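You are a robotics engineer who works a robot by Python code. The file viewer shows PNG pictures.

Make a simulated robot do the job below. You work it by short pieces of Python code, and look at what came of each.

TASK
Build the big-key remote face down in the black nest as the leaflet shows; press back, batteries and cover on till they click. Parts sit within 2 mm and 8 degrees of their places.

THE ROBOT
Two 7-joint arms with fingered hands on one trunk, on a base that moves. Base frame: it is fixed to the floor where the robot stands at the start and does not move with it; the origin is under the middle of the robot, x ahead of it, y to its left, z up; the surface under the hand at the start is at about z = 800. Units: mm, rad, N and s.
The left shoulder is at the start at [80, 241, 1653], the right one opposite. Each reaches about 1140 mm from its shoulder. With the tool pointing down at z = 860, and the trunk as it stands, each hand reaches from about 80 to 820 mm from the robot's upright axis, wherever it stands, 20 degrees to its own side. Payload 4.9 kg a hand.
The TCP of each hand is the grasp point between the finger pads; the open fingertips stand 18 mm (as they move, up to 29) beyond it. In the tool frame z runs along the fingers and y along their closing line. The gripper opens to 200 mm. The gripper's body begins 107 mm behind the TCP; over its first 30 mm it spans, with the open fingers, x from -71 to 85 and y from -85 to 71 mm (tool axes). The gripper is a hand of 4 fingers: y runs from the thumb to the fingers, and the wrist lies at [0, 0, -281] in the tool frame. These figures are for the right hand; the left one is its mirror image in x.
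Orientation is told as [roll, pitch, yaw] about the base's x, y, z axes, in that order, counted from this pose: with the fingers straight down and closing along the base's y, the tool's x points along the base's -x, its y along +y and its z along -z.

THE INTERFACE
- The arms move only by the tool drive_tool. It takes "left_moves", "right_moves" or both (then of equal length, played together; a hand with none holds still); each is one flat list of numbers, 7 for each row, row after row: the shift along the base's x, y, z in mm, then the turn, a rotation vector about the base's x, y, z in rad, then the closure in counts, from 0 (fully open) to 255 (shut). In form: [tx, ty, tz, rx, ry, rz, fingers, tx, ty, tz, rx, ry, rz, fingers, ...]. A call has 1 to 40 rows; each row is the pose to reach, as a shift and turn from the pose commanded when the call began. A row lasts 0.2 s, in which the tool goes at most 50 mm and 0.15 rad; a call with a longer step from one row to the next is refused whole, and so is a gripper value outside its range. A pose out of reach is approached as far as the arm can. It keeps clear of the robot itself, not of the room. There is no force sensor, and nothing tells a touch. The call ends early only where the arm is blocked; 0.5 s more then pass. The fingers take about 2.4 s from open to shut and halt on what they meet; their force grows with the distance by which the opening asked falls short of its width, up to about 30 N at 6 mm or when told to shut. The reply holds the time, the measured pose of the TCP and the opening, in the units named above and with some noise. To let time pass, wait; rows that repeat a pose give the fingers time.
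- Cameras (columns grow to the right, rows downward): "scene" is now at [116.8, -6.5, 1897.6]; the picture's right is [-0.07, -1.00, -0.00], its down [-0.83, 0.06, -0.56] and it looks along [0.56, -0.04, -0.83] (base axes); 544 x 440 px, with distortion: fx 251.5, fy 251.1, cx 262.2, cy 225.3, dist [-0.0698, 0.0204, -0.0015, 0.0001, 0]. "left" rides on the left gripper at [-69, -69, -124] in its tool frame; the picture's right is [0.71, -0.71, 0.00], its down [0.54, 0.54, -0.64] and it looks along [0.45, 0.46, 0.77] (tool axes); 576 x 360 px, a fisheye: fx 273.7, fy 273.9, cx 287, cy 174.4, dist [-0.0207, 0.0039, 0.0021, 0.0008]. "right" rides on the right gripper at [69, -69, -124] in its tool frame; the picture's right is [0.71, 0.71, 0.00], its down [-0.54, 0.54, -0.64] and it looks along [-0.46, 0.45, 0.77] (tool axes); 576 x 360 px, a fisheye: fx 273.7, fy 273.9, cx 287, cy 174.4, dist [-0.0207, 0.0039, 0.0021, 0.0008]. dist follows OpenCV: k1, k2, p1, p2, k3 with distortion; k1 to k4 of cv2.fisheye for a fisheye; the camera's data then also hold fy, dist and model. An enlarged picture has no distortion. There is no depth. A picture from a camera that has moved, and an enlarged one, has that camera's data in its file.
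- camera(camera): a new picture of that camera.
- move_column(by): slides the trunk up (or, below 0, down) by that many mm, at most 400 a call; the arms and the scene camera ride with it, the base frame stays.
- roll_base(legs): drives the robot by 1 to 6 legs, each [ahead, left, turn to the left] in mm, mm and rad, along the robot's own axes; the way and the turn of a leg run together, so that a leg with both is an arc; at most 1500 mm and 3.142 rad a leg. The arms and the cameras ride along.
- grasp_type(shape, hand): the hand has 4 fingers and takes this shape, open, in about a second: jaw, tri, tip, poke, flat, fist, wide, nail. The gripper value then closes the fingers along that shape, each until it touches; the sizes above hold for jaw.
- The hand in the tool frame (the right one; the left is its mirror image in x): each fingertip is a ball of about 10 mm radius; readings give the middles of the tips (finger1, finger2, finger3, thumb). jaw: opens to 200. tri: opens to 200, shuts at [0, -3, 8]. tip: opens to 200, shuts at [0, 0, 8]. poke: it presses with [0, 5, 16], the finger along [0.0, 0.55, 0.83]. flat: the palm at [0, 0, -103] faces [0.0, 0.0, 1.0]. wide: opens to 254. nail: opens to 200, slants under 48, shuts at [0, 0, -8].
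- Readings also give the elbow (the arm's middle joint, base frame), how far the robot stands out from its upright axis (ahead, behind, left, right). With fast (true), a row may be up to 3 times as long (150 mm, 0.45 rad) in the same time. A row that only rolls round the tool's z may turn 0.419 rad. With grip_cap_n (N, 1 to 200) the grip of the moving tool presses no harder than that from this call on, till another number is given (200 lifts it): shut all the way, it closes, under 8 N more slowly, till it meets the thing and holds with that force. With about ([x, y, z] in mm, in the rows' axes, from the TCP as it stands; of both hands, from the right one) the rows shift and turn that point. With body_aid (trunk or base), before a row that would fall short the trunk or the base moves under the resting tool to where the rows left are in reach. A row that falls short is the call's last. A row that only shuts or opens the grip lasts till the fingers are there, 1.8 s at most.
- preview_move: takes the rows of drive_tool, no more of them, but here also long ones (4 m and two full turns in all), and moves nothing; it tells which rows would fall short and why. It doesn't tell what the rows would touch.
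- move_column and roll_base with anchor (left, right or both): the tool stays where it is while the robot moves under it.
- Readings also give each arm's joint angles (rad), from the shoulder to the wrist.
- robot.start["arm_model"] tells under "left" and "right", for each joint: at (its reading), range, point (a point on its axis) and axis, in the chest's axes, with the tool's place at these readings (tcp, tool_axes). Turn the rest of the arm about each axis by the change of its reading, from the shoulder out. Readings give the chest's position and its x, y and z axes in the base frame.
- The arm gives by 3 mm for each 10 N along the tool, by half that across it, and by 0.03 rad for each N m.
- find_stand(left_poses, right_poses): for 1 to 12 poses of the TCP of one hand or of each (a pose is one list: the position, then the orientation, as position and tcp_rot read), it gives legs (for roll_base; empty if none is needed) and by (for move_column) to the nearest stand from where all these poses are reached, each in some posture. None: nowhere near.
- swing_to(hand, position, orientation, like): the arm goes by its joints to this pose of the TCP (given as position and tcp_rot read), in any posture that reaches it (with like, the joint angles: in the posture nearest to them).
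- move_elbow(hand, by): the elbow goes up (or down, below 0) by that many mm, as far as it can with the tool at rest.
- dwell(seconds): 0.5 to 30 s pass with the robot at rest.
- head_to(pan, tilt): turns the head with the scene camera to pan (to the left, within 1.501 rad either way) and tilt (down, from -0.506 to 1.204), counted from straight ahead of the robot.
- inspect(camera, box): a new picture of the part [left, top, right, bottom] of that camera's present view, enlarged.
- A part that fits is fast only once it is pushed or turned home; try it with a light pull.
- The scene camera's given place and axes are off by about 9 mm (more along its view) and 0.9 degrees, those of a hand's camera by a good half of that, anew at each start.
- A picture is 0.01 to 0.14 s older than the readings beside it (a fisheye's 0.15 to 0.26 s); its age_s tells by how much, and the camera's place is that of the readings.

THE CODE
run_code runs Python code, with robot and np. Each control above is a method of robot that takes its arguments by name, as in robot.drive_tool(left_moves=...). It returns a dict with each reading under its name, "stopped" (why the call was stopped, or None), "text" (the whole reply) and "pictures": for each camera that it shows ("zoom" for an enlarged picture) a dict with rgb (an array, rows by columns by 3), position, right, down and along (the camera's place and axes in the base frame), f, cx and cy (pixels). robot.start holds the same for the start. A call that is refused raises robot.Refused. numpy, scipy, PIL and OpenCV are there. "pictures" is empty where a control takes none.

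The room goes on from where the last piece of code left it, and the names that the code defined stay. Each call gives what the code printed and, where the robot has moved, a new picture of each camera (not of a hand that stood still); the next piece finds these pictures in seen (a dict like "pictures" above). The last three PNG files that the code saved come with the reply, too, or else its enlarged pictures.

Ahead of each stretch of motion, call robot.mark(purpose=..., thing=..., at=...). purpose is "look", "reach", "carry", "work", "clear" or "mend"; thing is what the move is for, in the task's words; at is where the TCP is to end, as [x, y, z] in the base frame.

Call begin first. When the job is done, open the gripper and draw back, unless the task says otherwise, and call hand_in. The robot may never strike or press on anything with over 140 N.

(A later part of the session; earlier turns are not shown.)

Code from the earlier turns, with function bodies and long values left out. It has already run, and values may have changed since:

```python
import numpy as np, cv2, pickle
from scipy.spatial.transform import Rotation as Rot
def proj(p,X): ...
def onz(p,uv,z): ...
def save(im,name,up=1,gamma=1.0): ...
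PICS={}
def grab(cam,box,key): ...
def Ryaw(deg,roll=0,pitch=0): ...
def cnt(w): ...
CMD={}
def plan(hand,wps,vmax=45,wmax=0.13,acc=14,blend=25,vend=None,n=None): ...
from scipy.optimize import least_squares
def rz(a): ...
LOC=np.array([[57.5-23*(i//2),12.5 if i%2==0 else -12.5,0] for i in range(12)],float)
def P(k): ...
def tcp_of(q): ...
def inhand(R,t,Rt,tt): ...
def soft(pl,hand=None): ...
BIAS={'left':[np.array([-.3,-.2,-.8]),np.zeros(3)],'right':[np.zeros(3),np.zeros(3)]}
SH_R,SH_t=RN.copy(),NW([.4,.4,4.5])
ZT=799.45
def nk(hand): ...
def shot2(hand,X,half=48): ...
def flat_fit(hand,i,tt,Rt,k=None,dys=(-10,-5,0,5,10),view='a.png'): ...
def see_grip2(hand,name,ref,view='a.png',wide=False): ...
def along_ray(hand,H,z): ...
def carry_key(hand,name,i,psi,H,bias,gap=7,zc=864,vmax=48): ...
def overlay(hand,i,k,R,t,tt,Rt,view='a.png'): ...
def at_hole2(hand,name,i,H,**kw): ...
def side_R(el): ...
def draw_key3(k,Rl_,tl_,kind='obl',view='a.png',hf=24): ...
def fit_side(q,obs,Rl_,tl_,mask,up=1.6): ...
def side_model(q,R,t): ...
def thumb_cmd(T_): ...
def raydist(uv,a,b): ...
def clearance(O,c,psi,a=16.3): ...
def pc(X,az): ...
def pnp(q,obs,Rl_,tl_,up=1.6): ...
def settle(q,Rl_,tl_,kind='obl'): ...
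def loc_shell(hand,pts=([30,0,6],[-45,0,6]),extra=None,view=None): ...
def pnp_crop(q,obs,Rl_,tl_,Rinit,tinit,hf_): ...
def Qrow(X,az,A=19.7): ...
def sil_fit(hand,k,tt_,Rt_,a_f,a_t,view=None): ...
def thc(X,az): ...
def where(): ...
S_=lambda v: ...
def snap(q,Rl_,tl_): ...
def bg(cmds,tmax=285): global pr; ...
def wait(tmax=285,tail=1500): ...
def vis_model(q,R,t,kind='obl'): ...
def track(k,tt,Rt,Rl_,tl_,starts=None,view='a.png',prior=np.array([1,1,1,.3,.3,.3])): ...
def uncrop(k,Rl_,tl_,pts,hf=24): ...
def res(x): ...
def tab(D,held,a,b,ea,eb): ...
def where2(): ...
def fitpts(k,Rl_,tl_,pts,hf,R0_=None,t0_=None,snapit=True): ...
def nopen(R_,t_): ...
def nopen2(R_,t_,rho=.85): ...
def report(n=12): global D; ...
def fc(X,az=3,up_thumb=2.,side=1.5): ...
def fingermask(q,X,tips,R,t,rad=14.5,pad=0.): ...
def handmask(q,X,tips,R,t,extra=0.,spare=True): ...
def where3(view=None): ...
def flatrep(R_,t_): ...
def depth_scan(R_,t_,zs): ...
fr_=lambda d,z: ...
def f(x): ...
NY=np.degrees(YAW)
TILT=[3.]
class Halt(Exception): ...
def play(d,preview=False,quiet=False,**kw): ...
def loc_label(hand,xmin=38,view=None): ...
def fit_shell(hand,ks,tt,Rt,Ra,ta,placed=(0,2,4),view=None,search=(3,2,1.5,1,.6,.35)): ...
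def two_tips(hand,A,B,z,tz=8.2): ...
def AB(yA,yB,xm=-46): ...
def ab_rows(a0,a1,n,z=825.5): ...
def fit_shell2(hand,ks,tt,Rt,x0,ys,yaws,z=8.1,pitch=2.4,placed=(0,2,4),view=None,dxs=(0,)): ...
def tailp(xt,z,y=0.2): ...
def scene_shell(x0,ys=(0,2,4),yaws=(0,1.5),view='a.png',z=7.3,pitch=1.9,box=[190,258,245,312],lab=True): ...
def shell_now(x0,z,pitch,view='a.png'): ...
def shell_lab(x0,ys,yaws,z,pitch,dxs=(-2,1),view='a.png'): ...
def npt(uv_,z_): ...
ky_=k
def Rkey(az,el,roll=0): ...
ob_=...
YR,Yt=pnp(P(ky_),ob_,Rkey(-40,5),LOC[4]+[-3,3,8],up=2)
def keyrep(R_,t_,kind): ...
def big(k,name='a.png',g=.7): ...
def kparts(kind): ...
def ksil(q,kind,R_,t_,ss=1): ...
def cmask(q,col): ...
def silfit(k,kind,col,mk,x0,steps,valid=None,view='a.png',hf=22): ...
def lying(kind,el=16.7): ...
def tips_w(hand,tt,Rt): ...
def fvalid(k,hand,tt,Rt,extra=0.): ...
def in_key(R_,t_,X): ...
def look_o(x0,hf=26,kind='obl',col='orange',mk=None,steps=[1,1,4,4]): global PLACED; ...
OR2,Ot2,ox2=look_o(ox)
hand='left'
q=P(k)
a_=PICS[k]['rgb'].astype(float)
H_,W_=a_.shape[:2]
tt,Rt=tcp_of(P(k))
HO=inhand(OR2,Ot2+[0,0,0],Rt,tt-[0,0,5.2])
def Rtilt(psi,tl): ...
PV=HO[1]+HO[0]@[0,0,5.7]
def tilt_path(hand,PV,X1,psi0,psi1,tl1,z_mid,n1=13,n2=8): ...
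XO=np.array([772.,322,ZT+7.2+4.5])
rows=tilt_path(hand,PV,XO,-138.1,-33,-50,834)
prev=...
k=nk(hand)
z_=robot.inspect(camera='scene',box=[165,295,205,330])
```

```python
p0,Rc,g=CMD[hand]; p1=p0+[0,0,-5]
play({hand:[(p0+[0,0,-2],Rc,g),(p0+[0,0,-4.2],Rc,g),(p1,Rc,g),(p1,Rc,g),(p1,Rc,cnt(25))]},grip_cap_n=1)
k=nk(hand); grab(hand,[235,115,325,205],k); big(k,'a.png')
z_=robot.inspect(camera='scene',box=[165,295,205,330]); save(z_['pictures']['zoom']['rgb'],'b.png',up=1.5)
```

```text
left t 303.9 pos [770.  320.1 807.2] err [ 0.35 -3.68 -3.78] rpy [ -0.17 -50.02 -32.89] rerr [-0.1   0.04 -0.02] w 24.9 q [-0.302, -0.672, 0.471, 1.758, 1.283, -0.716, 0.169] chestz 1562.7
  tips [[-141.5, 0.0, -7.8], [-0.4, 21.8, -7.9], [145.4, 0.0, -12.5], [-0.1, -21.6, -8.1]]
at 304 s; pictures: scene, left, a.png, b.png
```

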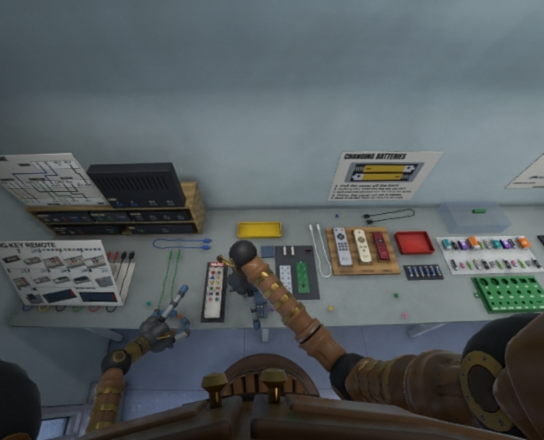

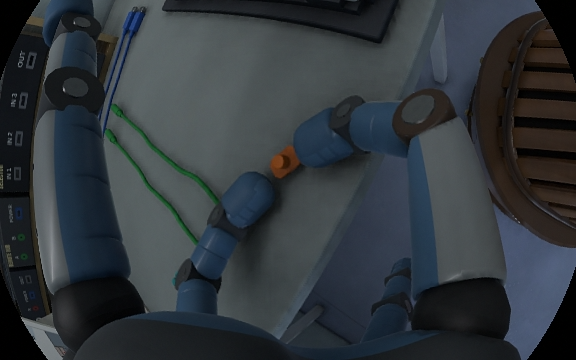

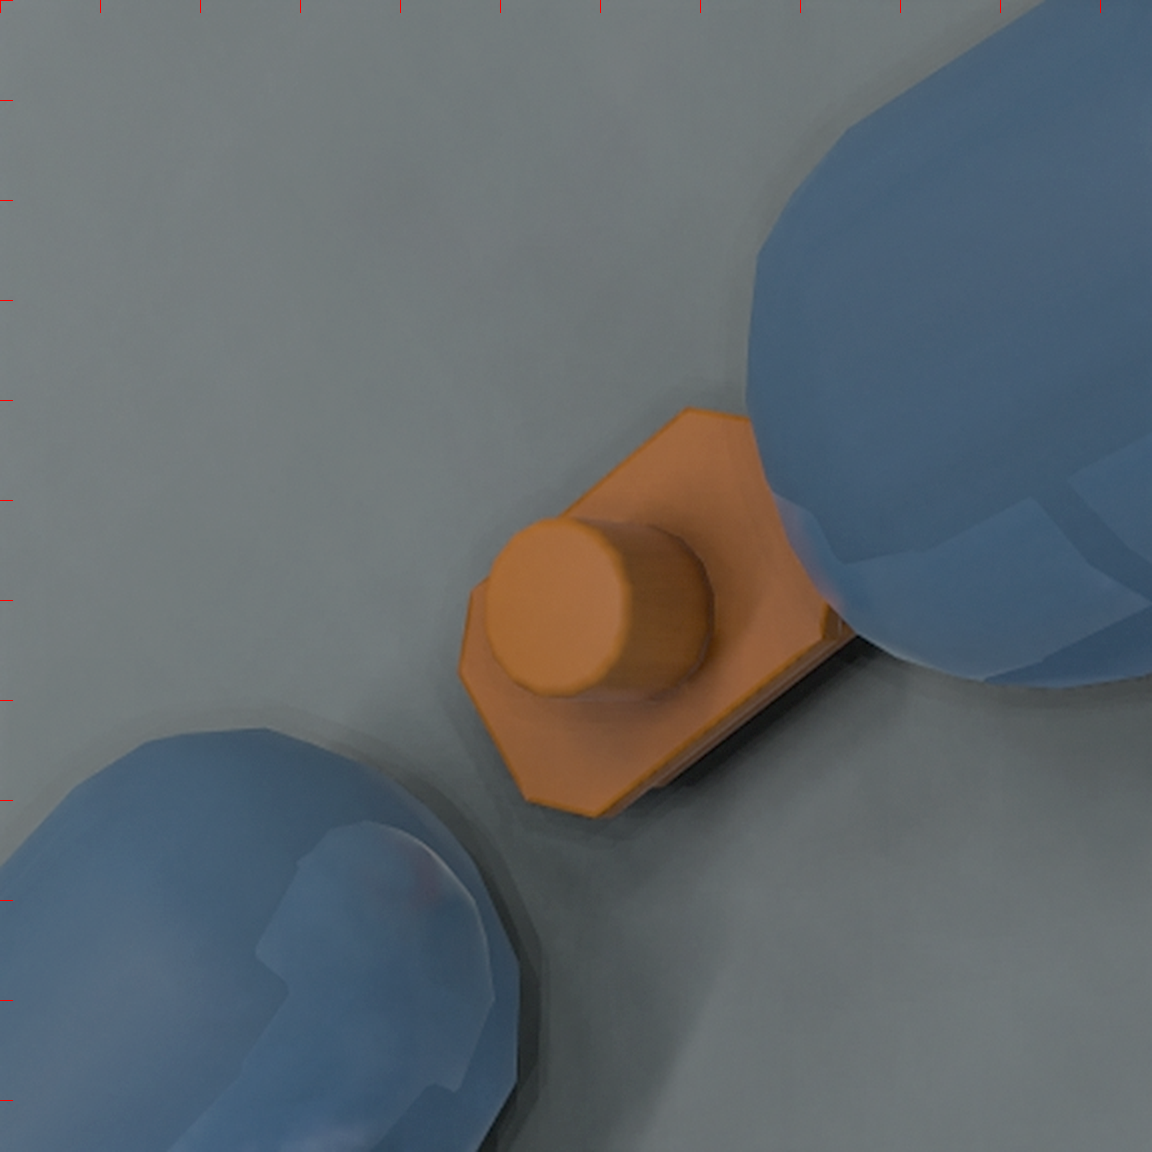

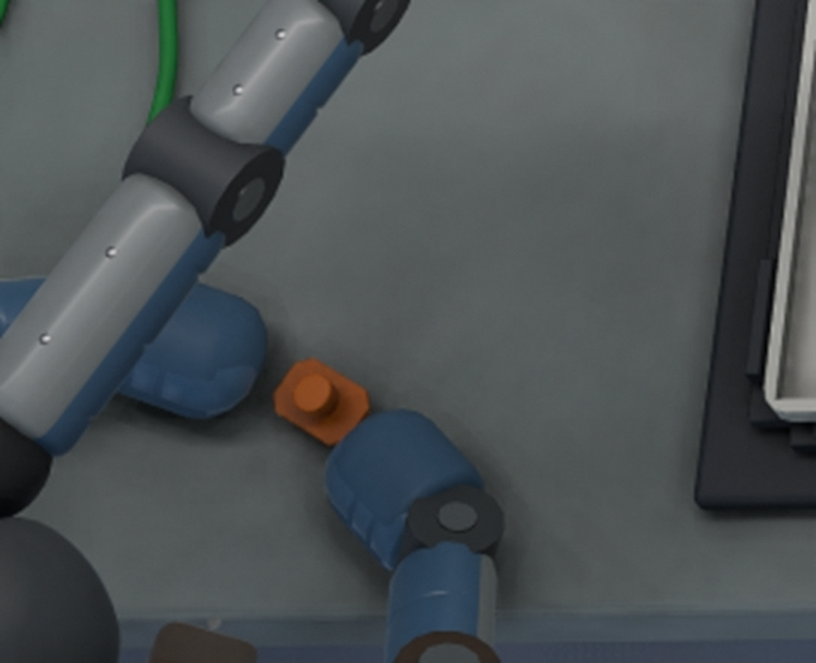

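```python
hand='left'; p0,Rc,g=CMD[hand]; BIAS[hand]=[np.array([-1.,-0.5,-2.6]),np.zeros(3)]
cY=Yt+YR@[-3.,0,5.5]; print(cY); azY=np.degrees(np.arctan2(YR[1,2],YR[0,2]))+NY
pH=SH_t+SH_R@np.r_[cY[:2],12.9+9]-BIAS[hand][0]; Rg=Ryaw(azY); g=cnt(26)
rows=[(p0+[0,0,4],Rc,g),(p0+[0,0,13],Rtilt(-33,-48),g)]+[(p0+[0,0,z_],Rtilt(-33,tl),g) for z_,tl in ((21,-41),(28,-33),(33,-25),(37,-17))]
c0=CMD[hand]; CMD[hand]=list(rows[-1]); rows+=[(p0+[3,-3,41],Rtilt(-33,-9),g),(p0+[14,-13,44],Rtilt(-33.5,-2),g)]; CMD[hand]=list(rows[-1])
rows+=soft(plan(hand,[(np.r_[pH[:2],856],Rg,g),(pH,None,g)],vmax=34,acc=18,blend=14,vend=8)); CMD[hand]=c0
plR=soft(plan('right',[(np.array([815.,-75,876]),Ryaw(-125),cnt(18))],vmax=24,acc=12),'right')
robot.mark(purpose='mend',thing='yellow key',at=[float(v) for v in pH])
print(len(rows),len(plR)); play({'left':rows,'right':plR},grip_cap_n=200); TILT[0]=3
PLACED=[0,2,4]; tt,Rt=loc_shell(hand,pts=([30,0,6],[-45,0,6])); PLACED=[0,2]
ky2=shot2(hand,SH_t+SH_R@(LOC[4]+[0,0,7]),36); draw_key3(ky2,YR,Yt,'tri',hf=26)
print([np.round(SH_R.T@(w_-SH_t),1) for w_ in tips_w(hand,tt,Rt)])
```

```text
[12.56 13.   10.1 ]
18 10
left t 308.3 pos [898.  196.8 835.2] err [-1.21 -4.72 -3.04] rpy [  0.11  -0.17 -34.66] rerr [-0.   -0.21  0.13] w 26.6 q [-0.48, -0.059, 0.319, 1.735, 0.017, -1.674, 1.127] chestz 1563.3
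  tips [[-143.6, -0.4, -11.0], [-0.4, 22.9, -7.7], [145.4, 0.0, -12.5], [-0.7, -22.4, -7.7]]
right t 308.3 pos [814.  -73.1 875.6] err [-1.   1.9 -0.4] rpy [   0.11   -0.23 -125.48] rerr [-0.25  0.04 -0.48] w 17.9 q [0.241, -0.215, -0.546, 1.948, -0.117, -1.763, 0.892] chestz 1563.3
  tips [[146.0, -0.3, -12.6], [-0.7, 17.9, 7.8], [-142.5, -0.2, -11.2], [-0.1, -19.2, 8.4]]
shell seen off by [-1.56  0.85 -0.42] [ 0.   -0.2   0.21] {'n': 337, 'med': 0.015, 'inl': 0.99}
bias [ 0.5  -3.56 -2.82] [ 0.01  0.04 -0.06]
[array([ 3.1, -9.4, 29.4]), array([26.6, 29.3, 29.4])]
at 308 s; pictures: scene, right, left, a.png
```

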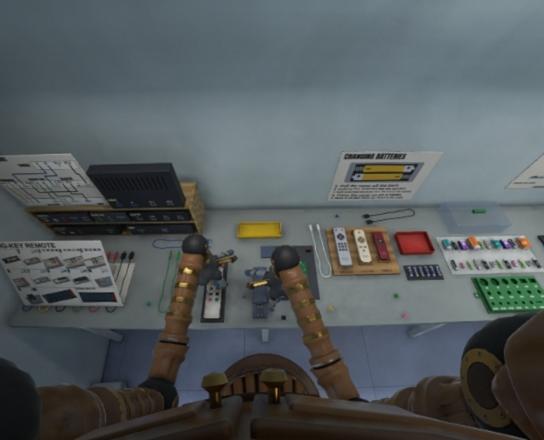

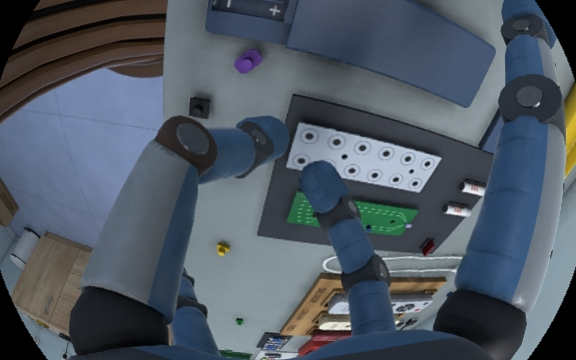

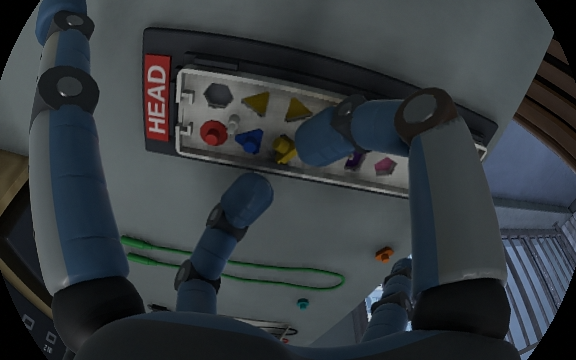

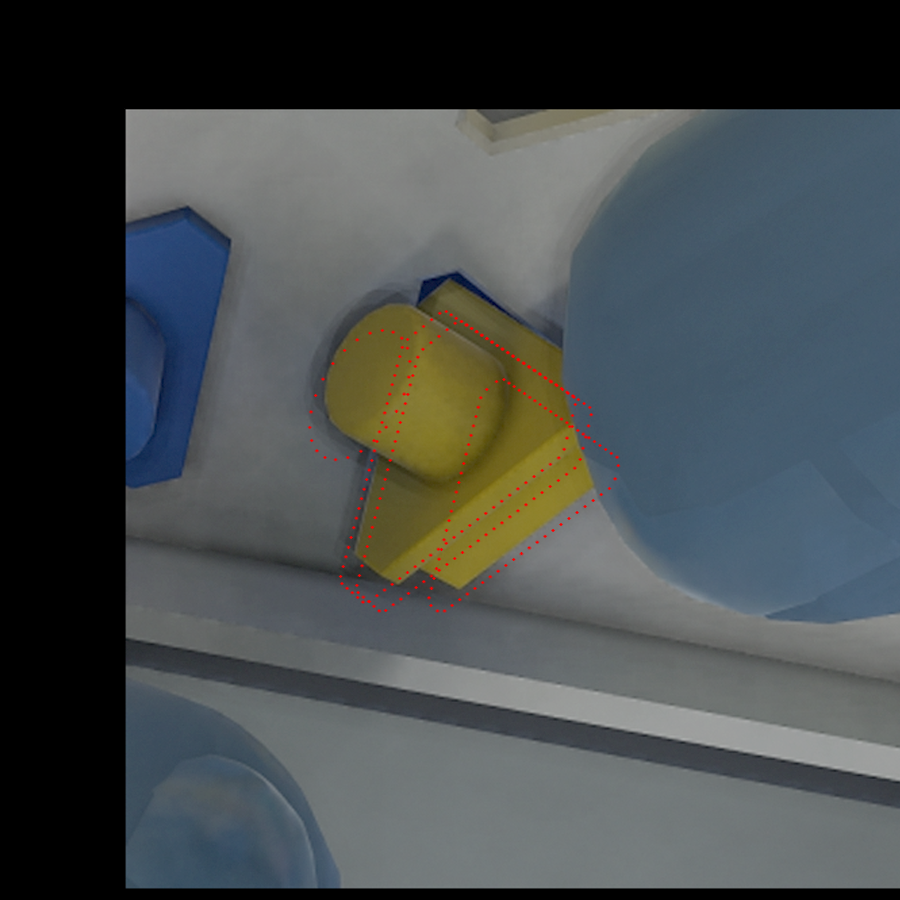

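```python
o2=uncrop(ky2,YR,Yt,[((-3.45,9.32,6.4),(357,552)),((-6.35,7.65,6.4),(385,577)),((-4.85,6.78,.5),(460,588)),((9.8,-1.67,6.4),(449,279)),((0,0,13.2),(367,369)),((-6.35,7.65,5.),(398,584))],26)
o1=[(X,(np.array(uv_)+.5)/2-.5) for X,uv_ in ob_]
def res2(x):
    R_=SH_R@Rot.from_rotvec(x[3:]).as_matrix()@YR; t_=SH_t+SH_R@(Yt+x[:3])
    return np.concatenate([proj(P(ky_),t_+R_@np.array(X))[0]-u_ for X,u_ in o1]+[proj(P(ky2),t_+R_@np.array(X))[0]-u_ for X,u_ in o2])
r_=least_squares(res2,np.zeros(6),loss='soft_l1',f_scale=2); print(np.round(r_.fun)); YR2=Rot.from_rotvec(r_.x[3:]).as_matrix()@YR; Yt2=Yt+r_.x[:3]
keyrep(YR2,Yt2,'tri'); draw_key3(ky2,YR2,Yt2,'tri',hf=26)
```

```text
[-0.  2. -4.  2.  0. -1. -3. -1.  0.  0. -1. -2. -0.  1.  2.  3.  3. -2. -1.  0. -3.  0. -4. -1. -1. -2.  1. -0.  2.  0. -1.  1.]
t [ 8.1 14.4  3.8] stem az -31 el 16 x axis [ 0.21 -0.19 -0.96] y axis [ 0.52  0.85 -0.05]
cap0 [[10.3, 13.5, -4.2], [11.3, 21.5, 6.7], [10.6, 21.1, 8.1], [3.5, 9.5, 8.8], [3.4, 8.5, 7.5], [9.5, 12.2, -4.1]]
fl5 [[15.2, 11.6, -4.3], [16.4, 20.5, 8.0], [14.9, 19.6, 10.9], [6.9, 6.6, 11.7], [6.7, 4.6, 9.0], [13.5, 8.7, -4.1]]
fl6.4 [[16.4, 10.9, -3.9], [17.5, 19.9, 8.4], [16.0, 19.0, 11.3], [8.1, 5.9, 12.0], [7.8, 3.9, 9.3], [14.6, 8.0, -3.7]]
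stem end centre [19.   7.9  7.5] low [19.9  7.2  3.7] high [18.2  8.7 11.2]
at 308 s; pictures: a.png
```

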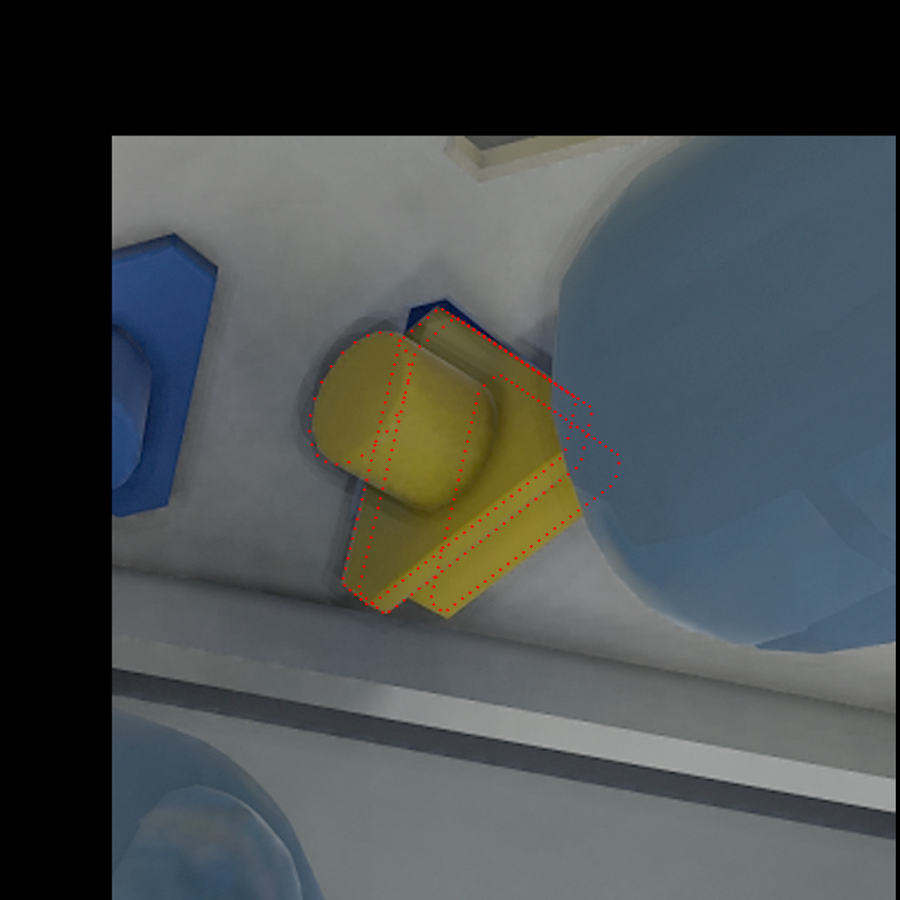

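```python
cY=Yt2+YR2@[-3.,0,5.3]; azS=np.degrees(np.arctan2(YR2[1,2],YR2[0,2])); print(cY,azS)
def tips_s(hand,tt,Rt): return [SH_R.T@(w_-SH_t) for w_ in tips_w(hand,tt,Rt)]
Ts=tips_s(hand,tt,Rt); mid=(Ts[0]+Ts[1])/2; d_=SH_R@(np.r_[cY[:2],19.6]-mid); print(d_)
p0,Rc,g=CMD[hand]; g=cnt(19); lat=np.r_[d_[:2],0]
robot.mark(purpose='mend',thing='yellow key',at=[float(v) for v in p0+d_])
play({hand:[(p0+lat*.7+[0,0,-1],Rc,g),(p0+lat+[0,0,-3],Rc,g),(p0+lat+[0,0,-5.5],Rc,g),(p0+lat+[0,0,-6.6],Rc,g),(p0+lat+[0,0,-6.8],Rc,g)]},grip_cap_n=200)
def look_y(view=True):
    global PLACED
    pl_=PLACED; PLACED=sorted(set(pl_+[4])); tt,Rt=loc_shell(hand,pts=([45,0,6],[-45,0,6])); PLACED=pl_
    k=shot2(hand,SH_t+SH_R@(LOC[4]+[0,0,7]),44); draw_key3(k,YR2,Yt2,'tri',hf=24); a_=np.radians(azS)
    print('tips rel key (along, across, z shell)',[np.round(rz(a_).T@(w_-np.r_[cY[:2],0]),1) for w_ in tips_s(hand,tt,Rt)]); return tt,Rt,k
tt,Rt,k=look_y()
```

```text
[11.85 12.35  8.15] -30.552794396366693
[-2.85  2.56 -9.78]
left t 309.8 pos [895.1 200.5 828.1] err [-1.26 -3.58 -3.34] rpy [  0.11  -0.17 -34.66] rerr [-0.   -0.21  0.13] w 18.0 q [-0.476, -0.068, 0.321, 1.728, 0.019, -1.658, 1.124] chestz 1563.3
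  tips [[-146.0, 0.3, -13.3], [-0.4, 18.4, -8.1], [144.4, -0.1, -11.8], [0.1, -18.6, -7.9]]
shell seen off by [ 0.11 -2.6  -1.18] [ 0.04 -0.2   0.18] {'n': 280, 'med': 0.013, 'inl': 1.0}
bias [ 0.1  -1.97 -2.02] [ 0.06  0.08 -0.01]
tips rel key (along, across, z shell) [array([ -2.2, -17.7,  23.6]), array([-1. , 19.2, 23.8])]
at 310 s; pictures: scene, left, a.png
```

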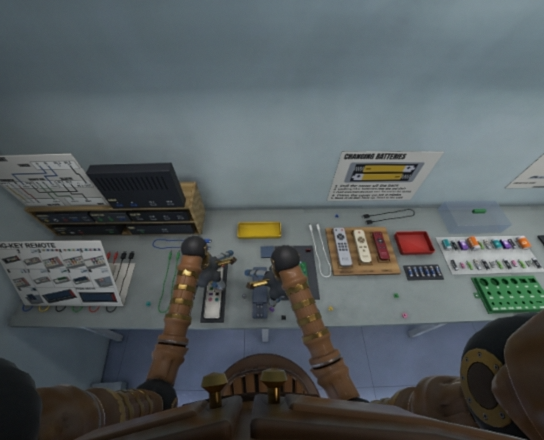

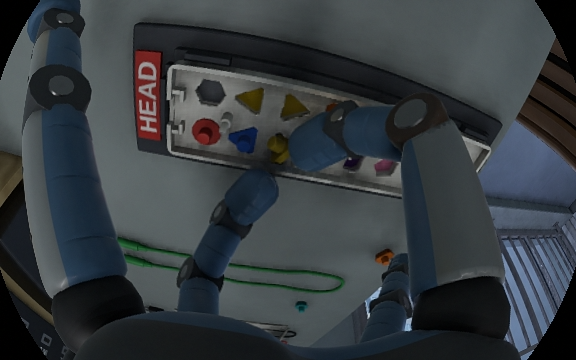

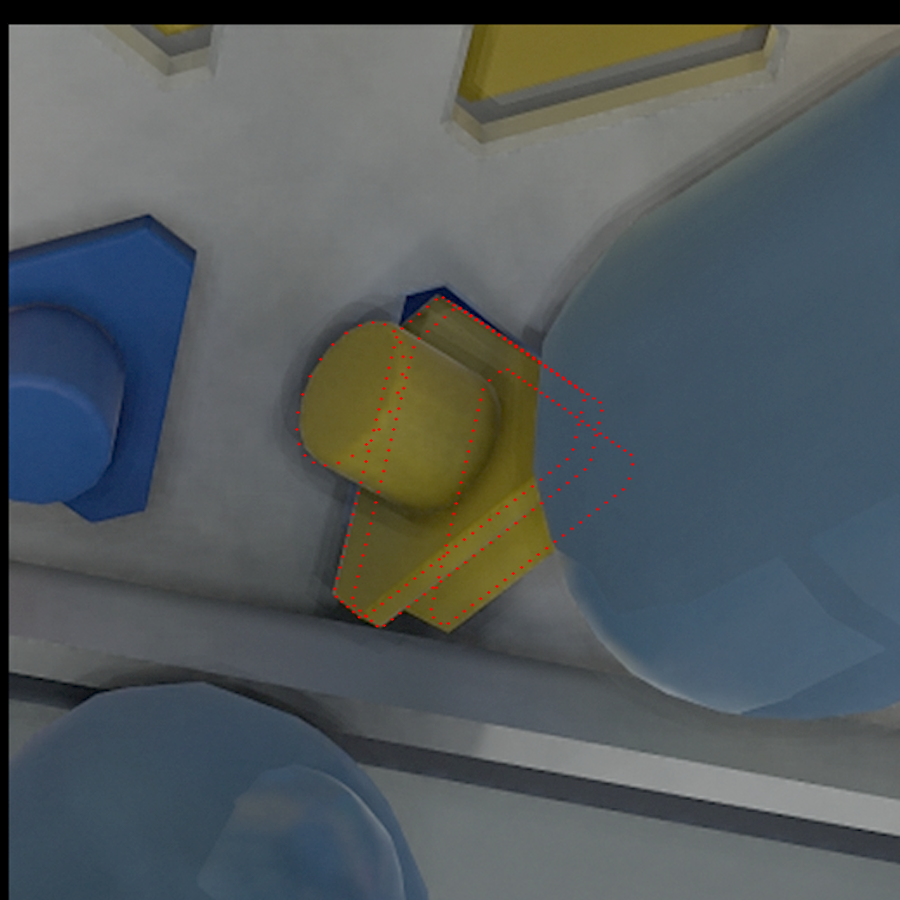

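```python
def mv_key(al,ac,dz,n=3,cap=200,g=None):
    p0,Rc,g0=CMD[hand]; g=g0 if g is None else g; lat=SH_R@rz(np.radians(azS))@[al,ac,0]
    play({hand:[(p0+lat*min(1,f_*1.6)+[0,0,dz*f_],Rc,g) for f_ in list(np.linspace(0,1,n+1)[1:])+[1]]},grip_cap_n=cap)
mv_key(1.7,-2.2,-4.2)
tt,Rt,k=look_y()
```

```text
left t 310.7 pos [895.7 197.1 825.1] err [-0.85 -4.21 -2.14] rpy [  0.11  -0.17 -34.66] rerr [-0.   -0.21  0.13] w 18.1 q [-0.48, -0.066, 0.316, 1.714, 0.019, -1.648, 1.131] chestz 1563.3
  tips [[-146.0, 0.3, -13.3], [-0.4, 18.4, -8.1], [145.9, -0.7, -12.8], [0.1, -18.6, -7.9]]
shell seen off by [-0.52 -1.07 -0.39] [-0.04 -0.21  0.15] {'n': 268, 'med': 0.011, 'inl': 1.0}
bias [ 0.3  -2.71 -2.32] [ 0.08  0.06 -0.02]
tips rel key (along, across, z shell) [array([  0.1, -20.4,  19.1]), array([ 1.2, 16.5, 19.3])]
at 311 s; pictures: scene, left, a.png
```

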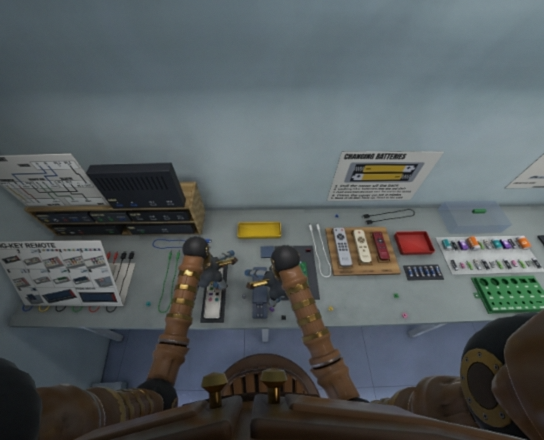

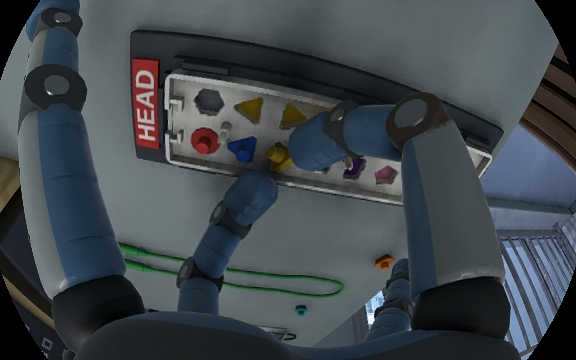

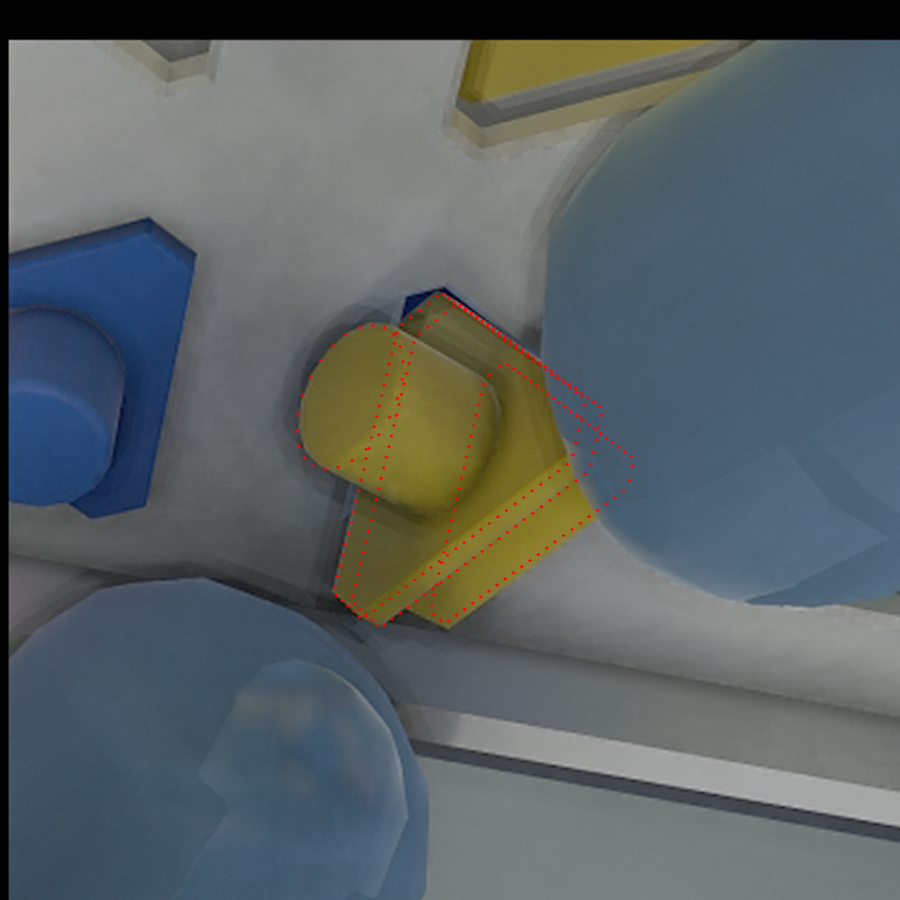

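```python
p0,Rc,g=CMD[hand]; p1=p0+SH_R@rz(np.radians(azS))@[-.3,.6,0]+[0,0,-.5]
play({hand:[(p1,Rc,g),(p1,Rc,cnt(7))]},grip_cap_n=1)
tt,Rt,k=look_y()
```

```text
left t 312.0 pos [895.  199.1 824.3] err [-1.63 -2.87 -2.44] rpy [  0.11  -0.17 -34.66] rerr [-0.   -0.21  0.13] w 12.8 q [-0.478, -0.066, 0.316, 1.712, 0.019, -1.646, 1.129] chestz 1563.3
  tips [[-142.7, -0.2, -11.2], [0.1, 16.3, -7.9], [142.3, -0.3, -10.0], [0.4, -14.4, -8.5]]
shell seen off by [-0.28 -1.61 -0.11] [ 0.01 -0.21  0.1 ] {'n': 245, 'med': 0.012, 'inl': 0.99}
bias [ 0.28 -2.45 -2.46] [0.09 0.04 0.05]
tips rel key (along, across, z shell) [array([ -0.6, -15.4,  19. ]), array([ 0.2, 15.3, 18.5])]
at 312 s; pictures: scene, left, a.png
```

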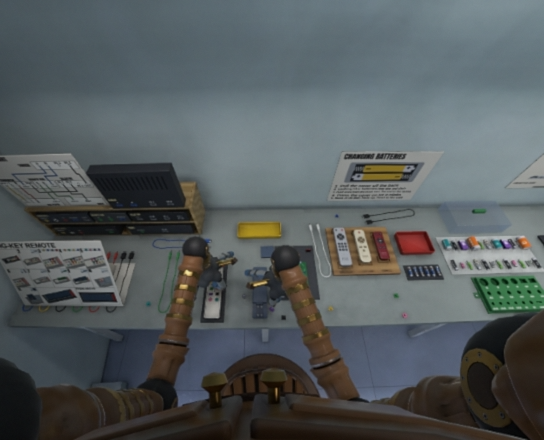

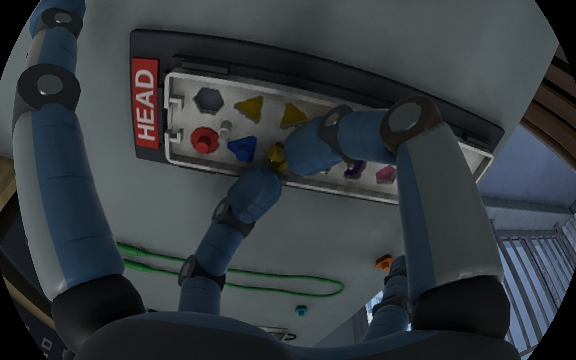

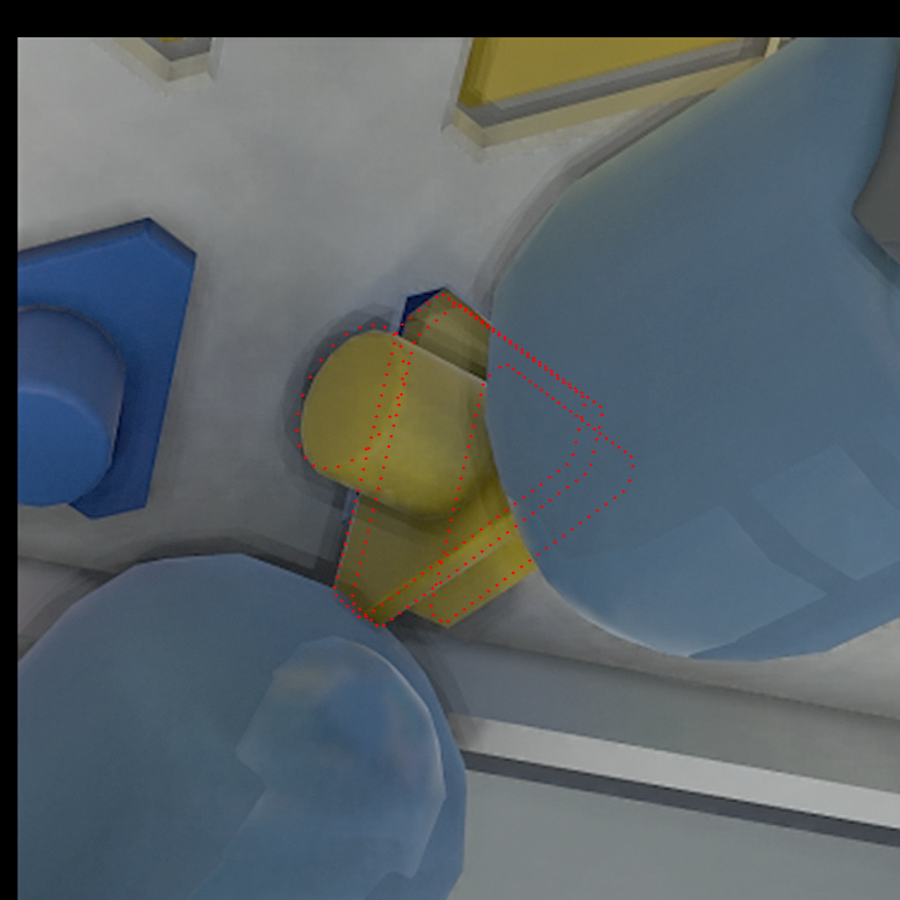

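```python
p0,Rc,g=CMD[hand]; kA=nk(hand); grab(hand,[235,115,325,205],kA)
play({hand:[(p0+SH_R@[-.4*min(1,dz/3),0,dz],Rc,g) for dz in (1.2,3,5.5,8.5,11.5,13.3,13.6)]},grip_cap_n=1)
k=nk(hand); grab(hand,[235,115,325,205],k); save(np.hstack([PICS[kA]['rgb'],PICS[k]['rgb']]),'a.png',gamma=.65)
```

```text
left t 313.9 pos [895.7 198.1 837.5] err [-0.53 -3.9  -2.84] rpy [  0.11  -0.17 -34.66] rerr [-0.   -0.21  0.13] w 9.7 q [-0.476, -0.066, 0.316, 1.745, 0.019, -1.677, 1.129] chestz 1563.3
  tips [[-142.7, -0.2, -11.2], [0.3, 14.0, -8.1], [141.0, 0.1, -8.0], [0.1, -13.8, -8.2]]
at 314 s; pictures: scene, left, a.png
```

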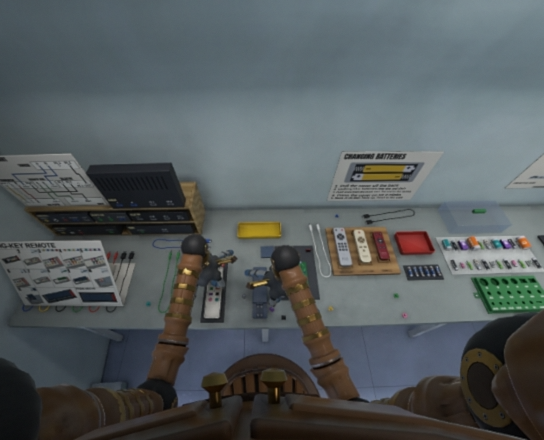

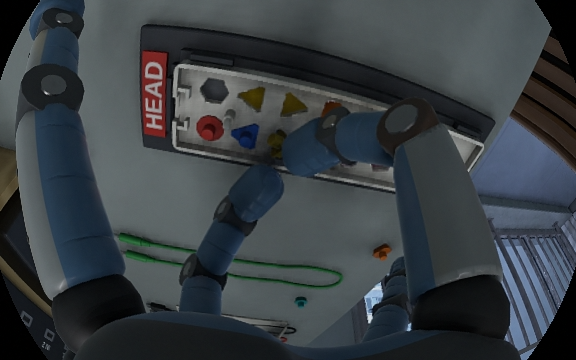

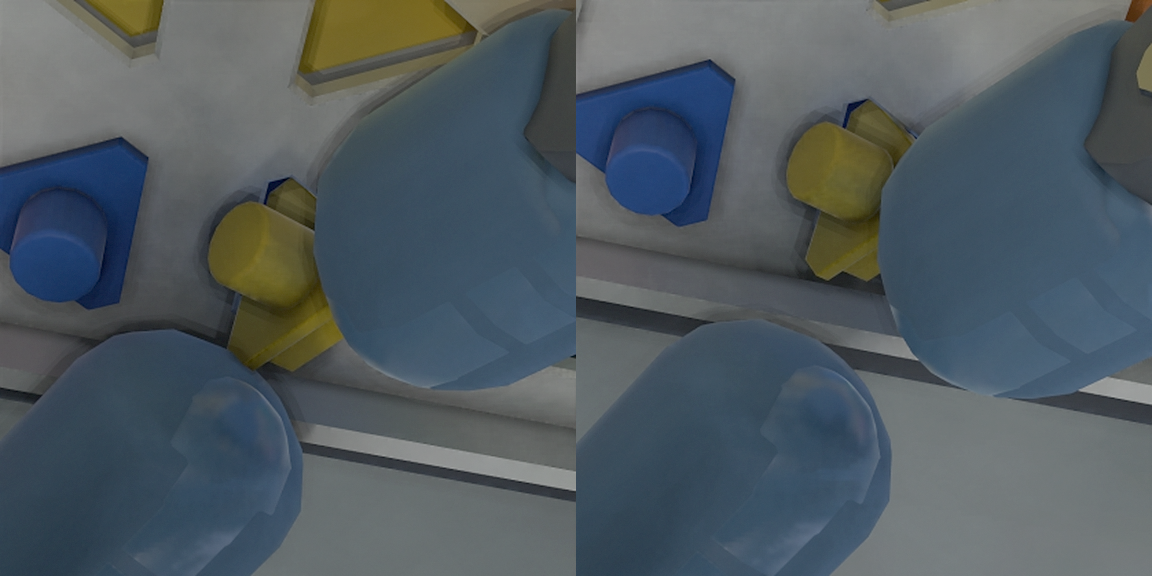

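```python
p0,Rc,g=CMD[hand]; g=cnt(18); pB=p0+SH_R@[.4,0,-13.6]+SH_R@rz(np.radians(azS))@[0,0.,0]
play({hand:[(p0+[0,0,-2],Rc,g),(pB+[0,0,7],Rc,g),(pB+[0,0,3],Rc,g),(pB+[0,0,.3],Rc,g),(pB+[0,0,-.7],Rc,g),(pB+[0,0,-.8],Rc,g)]},grip_cap_n=200)
tt,Rt,k=look_y()
```

```text
left t 315.4 pos [896.6 197.9 822.9] err [-0.03 -4.07 -3.04] rpy [  0.23  -0.17 -34.66] rerr [ 0.09 -0.27  0.13] w 19.4 q [-0.475, -0.065, 0.314, 1.71, 0.017, -1.644, 1.127] chestz 1563.3
  tips [[-146.2, -0.1, -12.9], [0.0, 17.6, -9.4], [144.3, -0.2, -12.4], [0.2, -19.4, -7.5]]
shell seen off by [-0.75 -1.83 -0.89] [ 0.04 -0.25  0.04] {'n': 272, 'med': 0.013, 'inl': 1.0}
bias [ 1.17 -2.23 -1.93] [0.1  0.05 0.06]
tips rel key (along, across, z shell) [array([  0.1, -19.8,  17.7]), array([ 1. , 17.2, 19.7])]
at 315 s; pictures: scene, left, a.png
```

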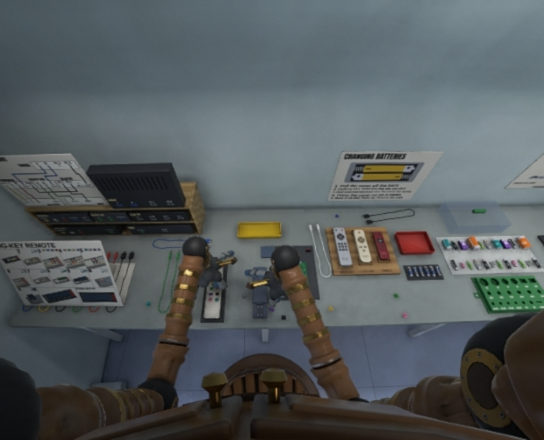

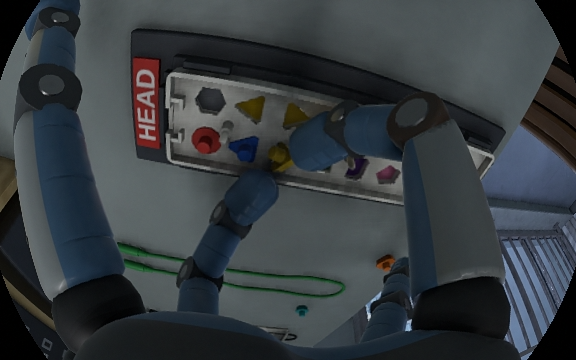

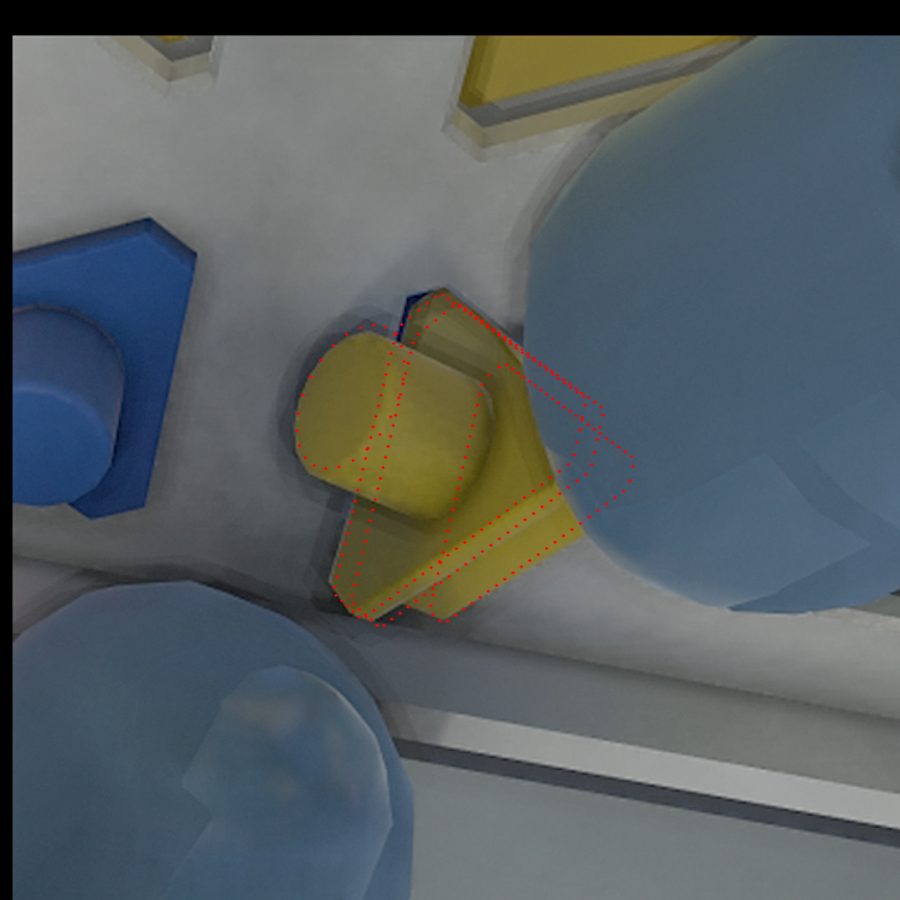

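```python
p0,Rc,g=CMD[hand]; p1=p0+SH_R@rz(np.radians(azS))@[-.3,-.6,0]+[0,0,.3]
play({hand:[(p1,Rc,g),(p1,Rc,255)]},grip_cap_n=2)
kA=nk(hand); grab(hand,[235,115,325,205],kA)
play({hand:[(p1+[0,0,dz],Rc,255) for dz in (.6,1.1,1.5,1.9,2.3,2.7,3.1,3.5,4,4.5)]},grip_cap_n=2)
tt,Rt,k=look_y()
k=nk(hand); grab(hand,[235,115,325,205],k); save(np.hstack([PICS[kA]['rgb'],PICS[k]['rgb']]),'b.png',gamma=.65)
```

```text
left t 316.7 pos [895.4 196.9 823.3] err [-0.65 -4.74 -2.94] rpy [  0.23  -0.17 -34.66] rerr [ 0.09 -0.27  0.13] w 11.9 q [-0.476, -0.066, 0.312, 1.714, 0.017, -1.644, 1.129] chestz 1563.3
  tips [[-139.5, -0.3, -8.3], [-0.8, 16.1, -9.8], [139.5, 0.0, -7.8], [0.2, -14.1, -8.4]]
left t 319.2 pos [895.2 199.3 828. ] err [-0.85 -2.34 -2.74] rpy [  0.11  -0.17 -34.66] rerr [-0.   -0.21  0.13] w 1.3 q [-0.475, -0.066, 0.312, 1.723, 0.019, -1.656, 1.127] chestz 1563.3
  tips [[-141.0, 0.2, -8.9], [-0.5, 9.5, -9.1], [139.6, -0.1, -6.5], [-0.1, -10.3, -8.1]]
shell seen off by [ 0.97 -0.8  -0.51] [-0.03 -0.2   0.  ] {'n': 264, 'med': 0.014, 'inl': 0.99}
bias [-0.08 -2.57 -2.18] [0.03 0.05 0.14]
tips rel key (along, across, z shell) [array([ -0.5, -12.2,  22.9]), array([ 0.2,  7.5, 23.9])]
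at 319 s; pictures: scene, left, a.png, b.png
```

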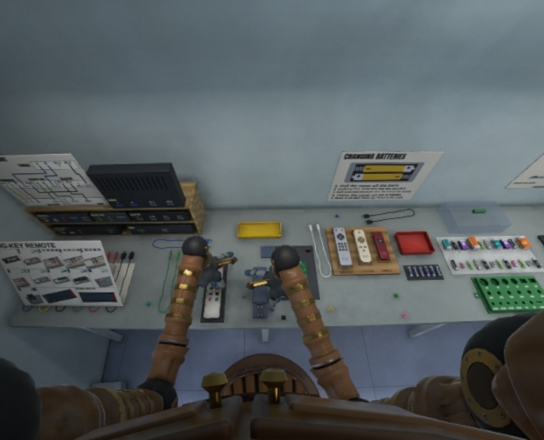

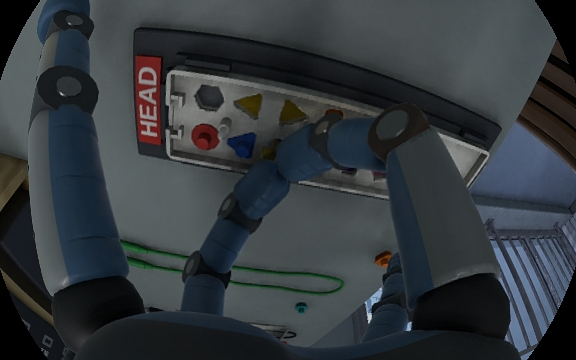

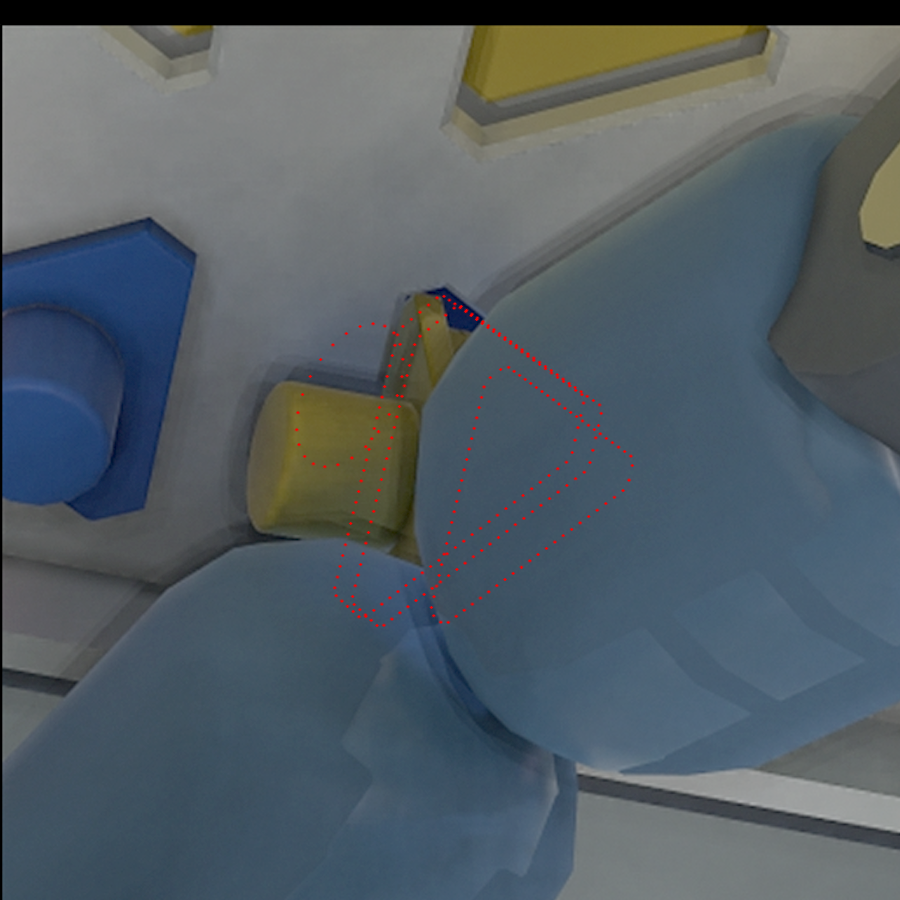

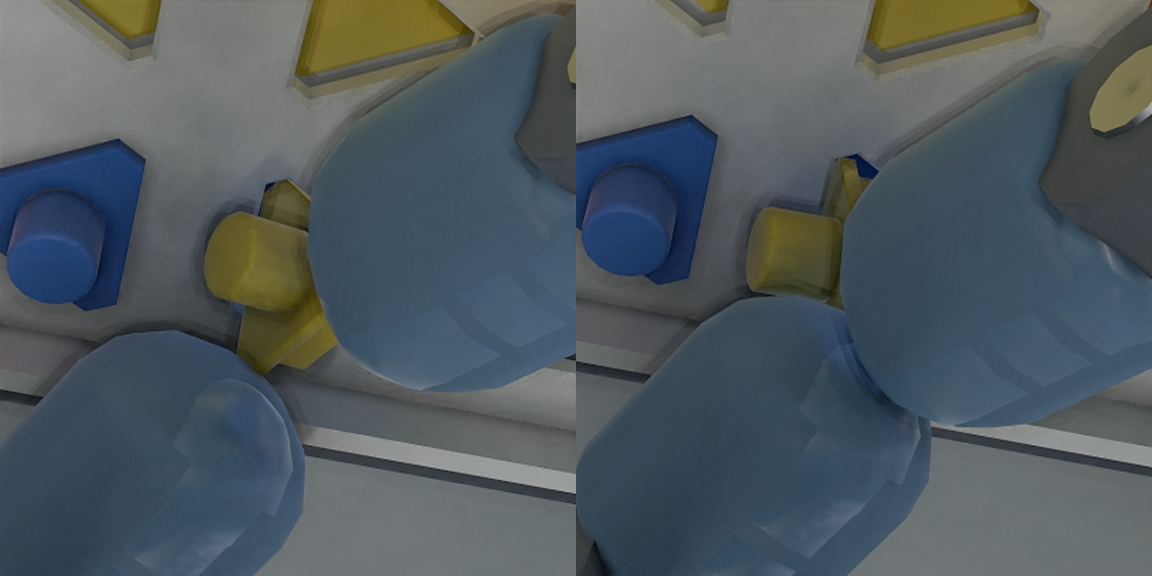

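```python
p0,Rc,g=CMD[hand]; kA=k
play({hand:[(p0+[0,0,dz],Rc,255) for dz in (1,2.3,3.6,4.2,4.3)]},grip_cap_n=2)
k=nk(hand); grab(hand,[235,115,325,205],k); save(np.hstack([PICS[kA]['rgb'],PICS[k]['rgb']]),'b.png',gamma=.65)
z_=robot.inspect(camera='scene',box=[200,275,230,305]); save(z_['pictures']['zoom']['rgb'],'a.png',up=1.3,gamma=.7)
```

```text
left t 320.6 pos [896.1 198.8 831.5] err [ 0.05 -2.84 -3.54] rpy [  0.11  -0.17 -34.66] rerr [-0.   -0.21  0.13] w 1.1 q [-0.473, -0.066, 0.312, 1.733, 0.019, -1.665, 1.127] chestz 1563.3
  tips [[-141.0, 0.2, -8.9], [-0.5, 9.5, -9.1], [137.2, 0.9, -6.2], [-0.1, -8.9, -9.4]]
at 321 s; pictures: scene, left, b.png, a.png
```

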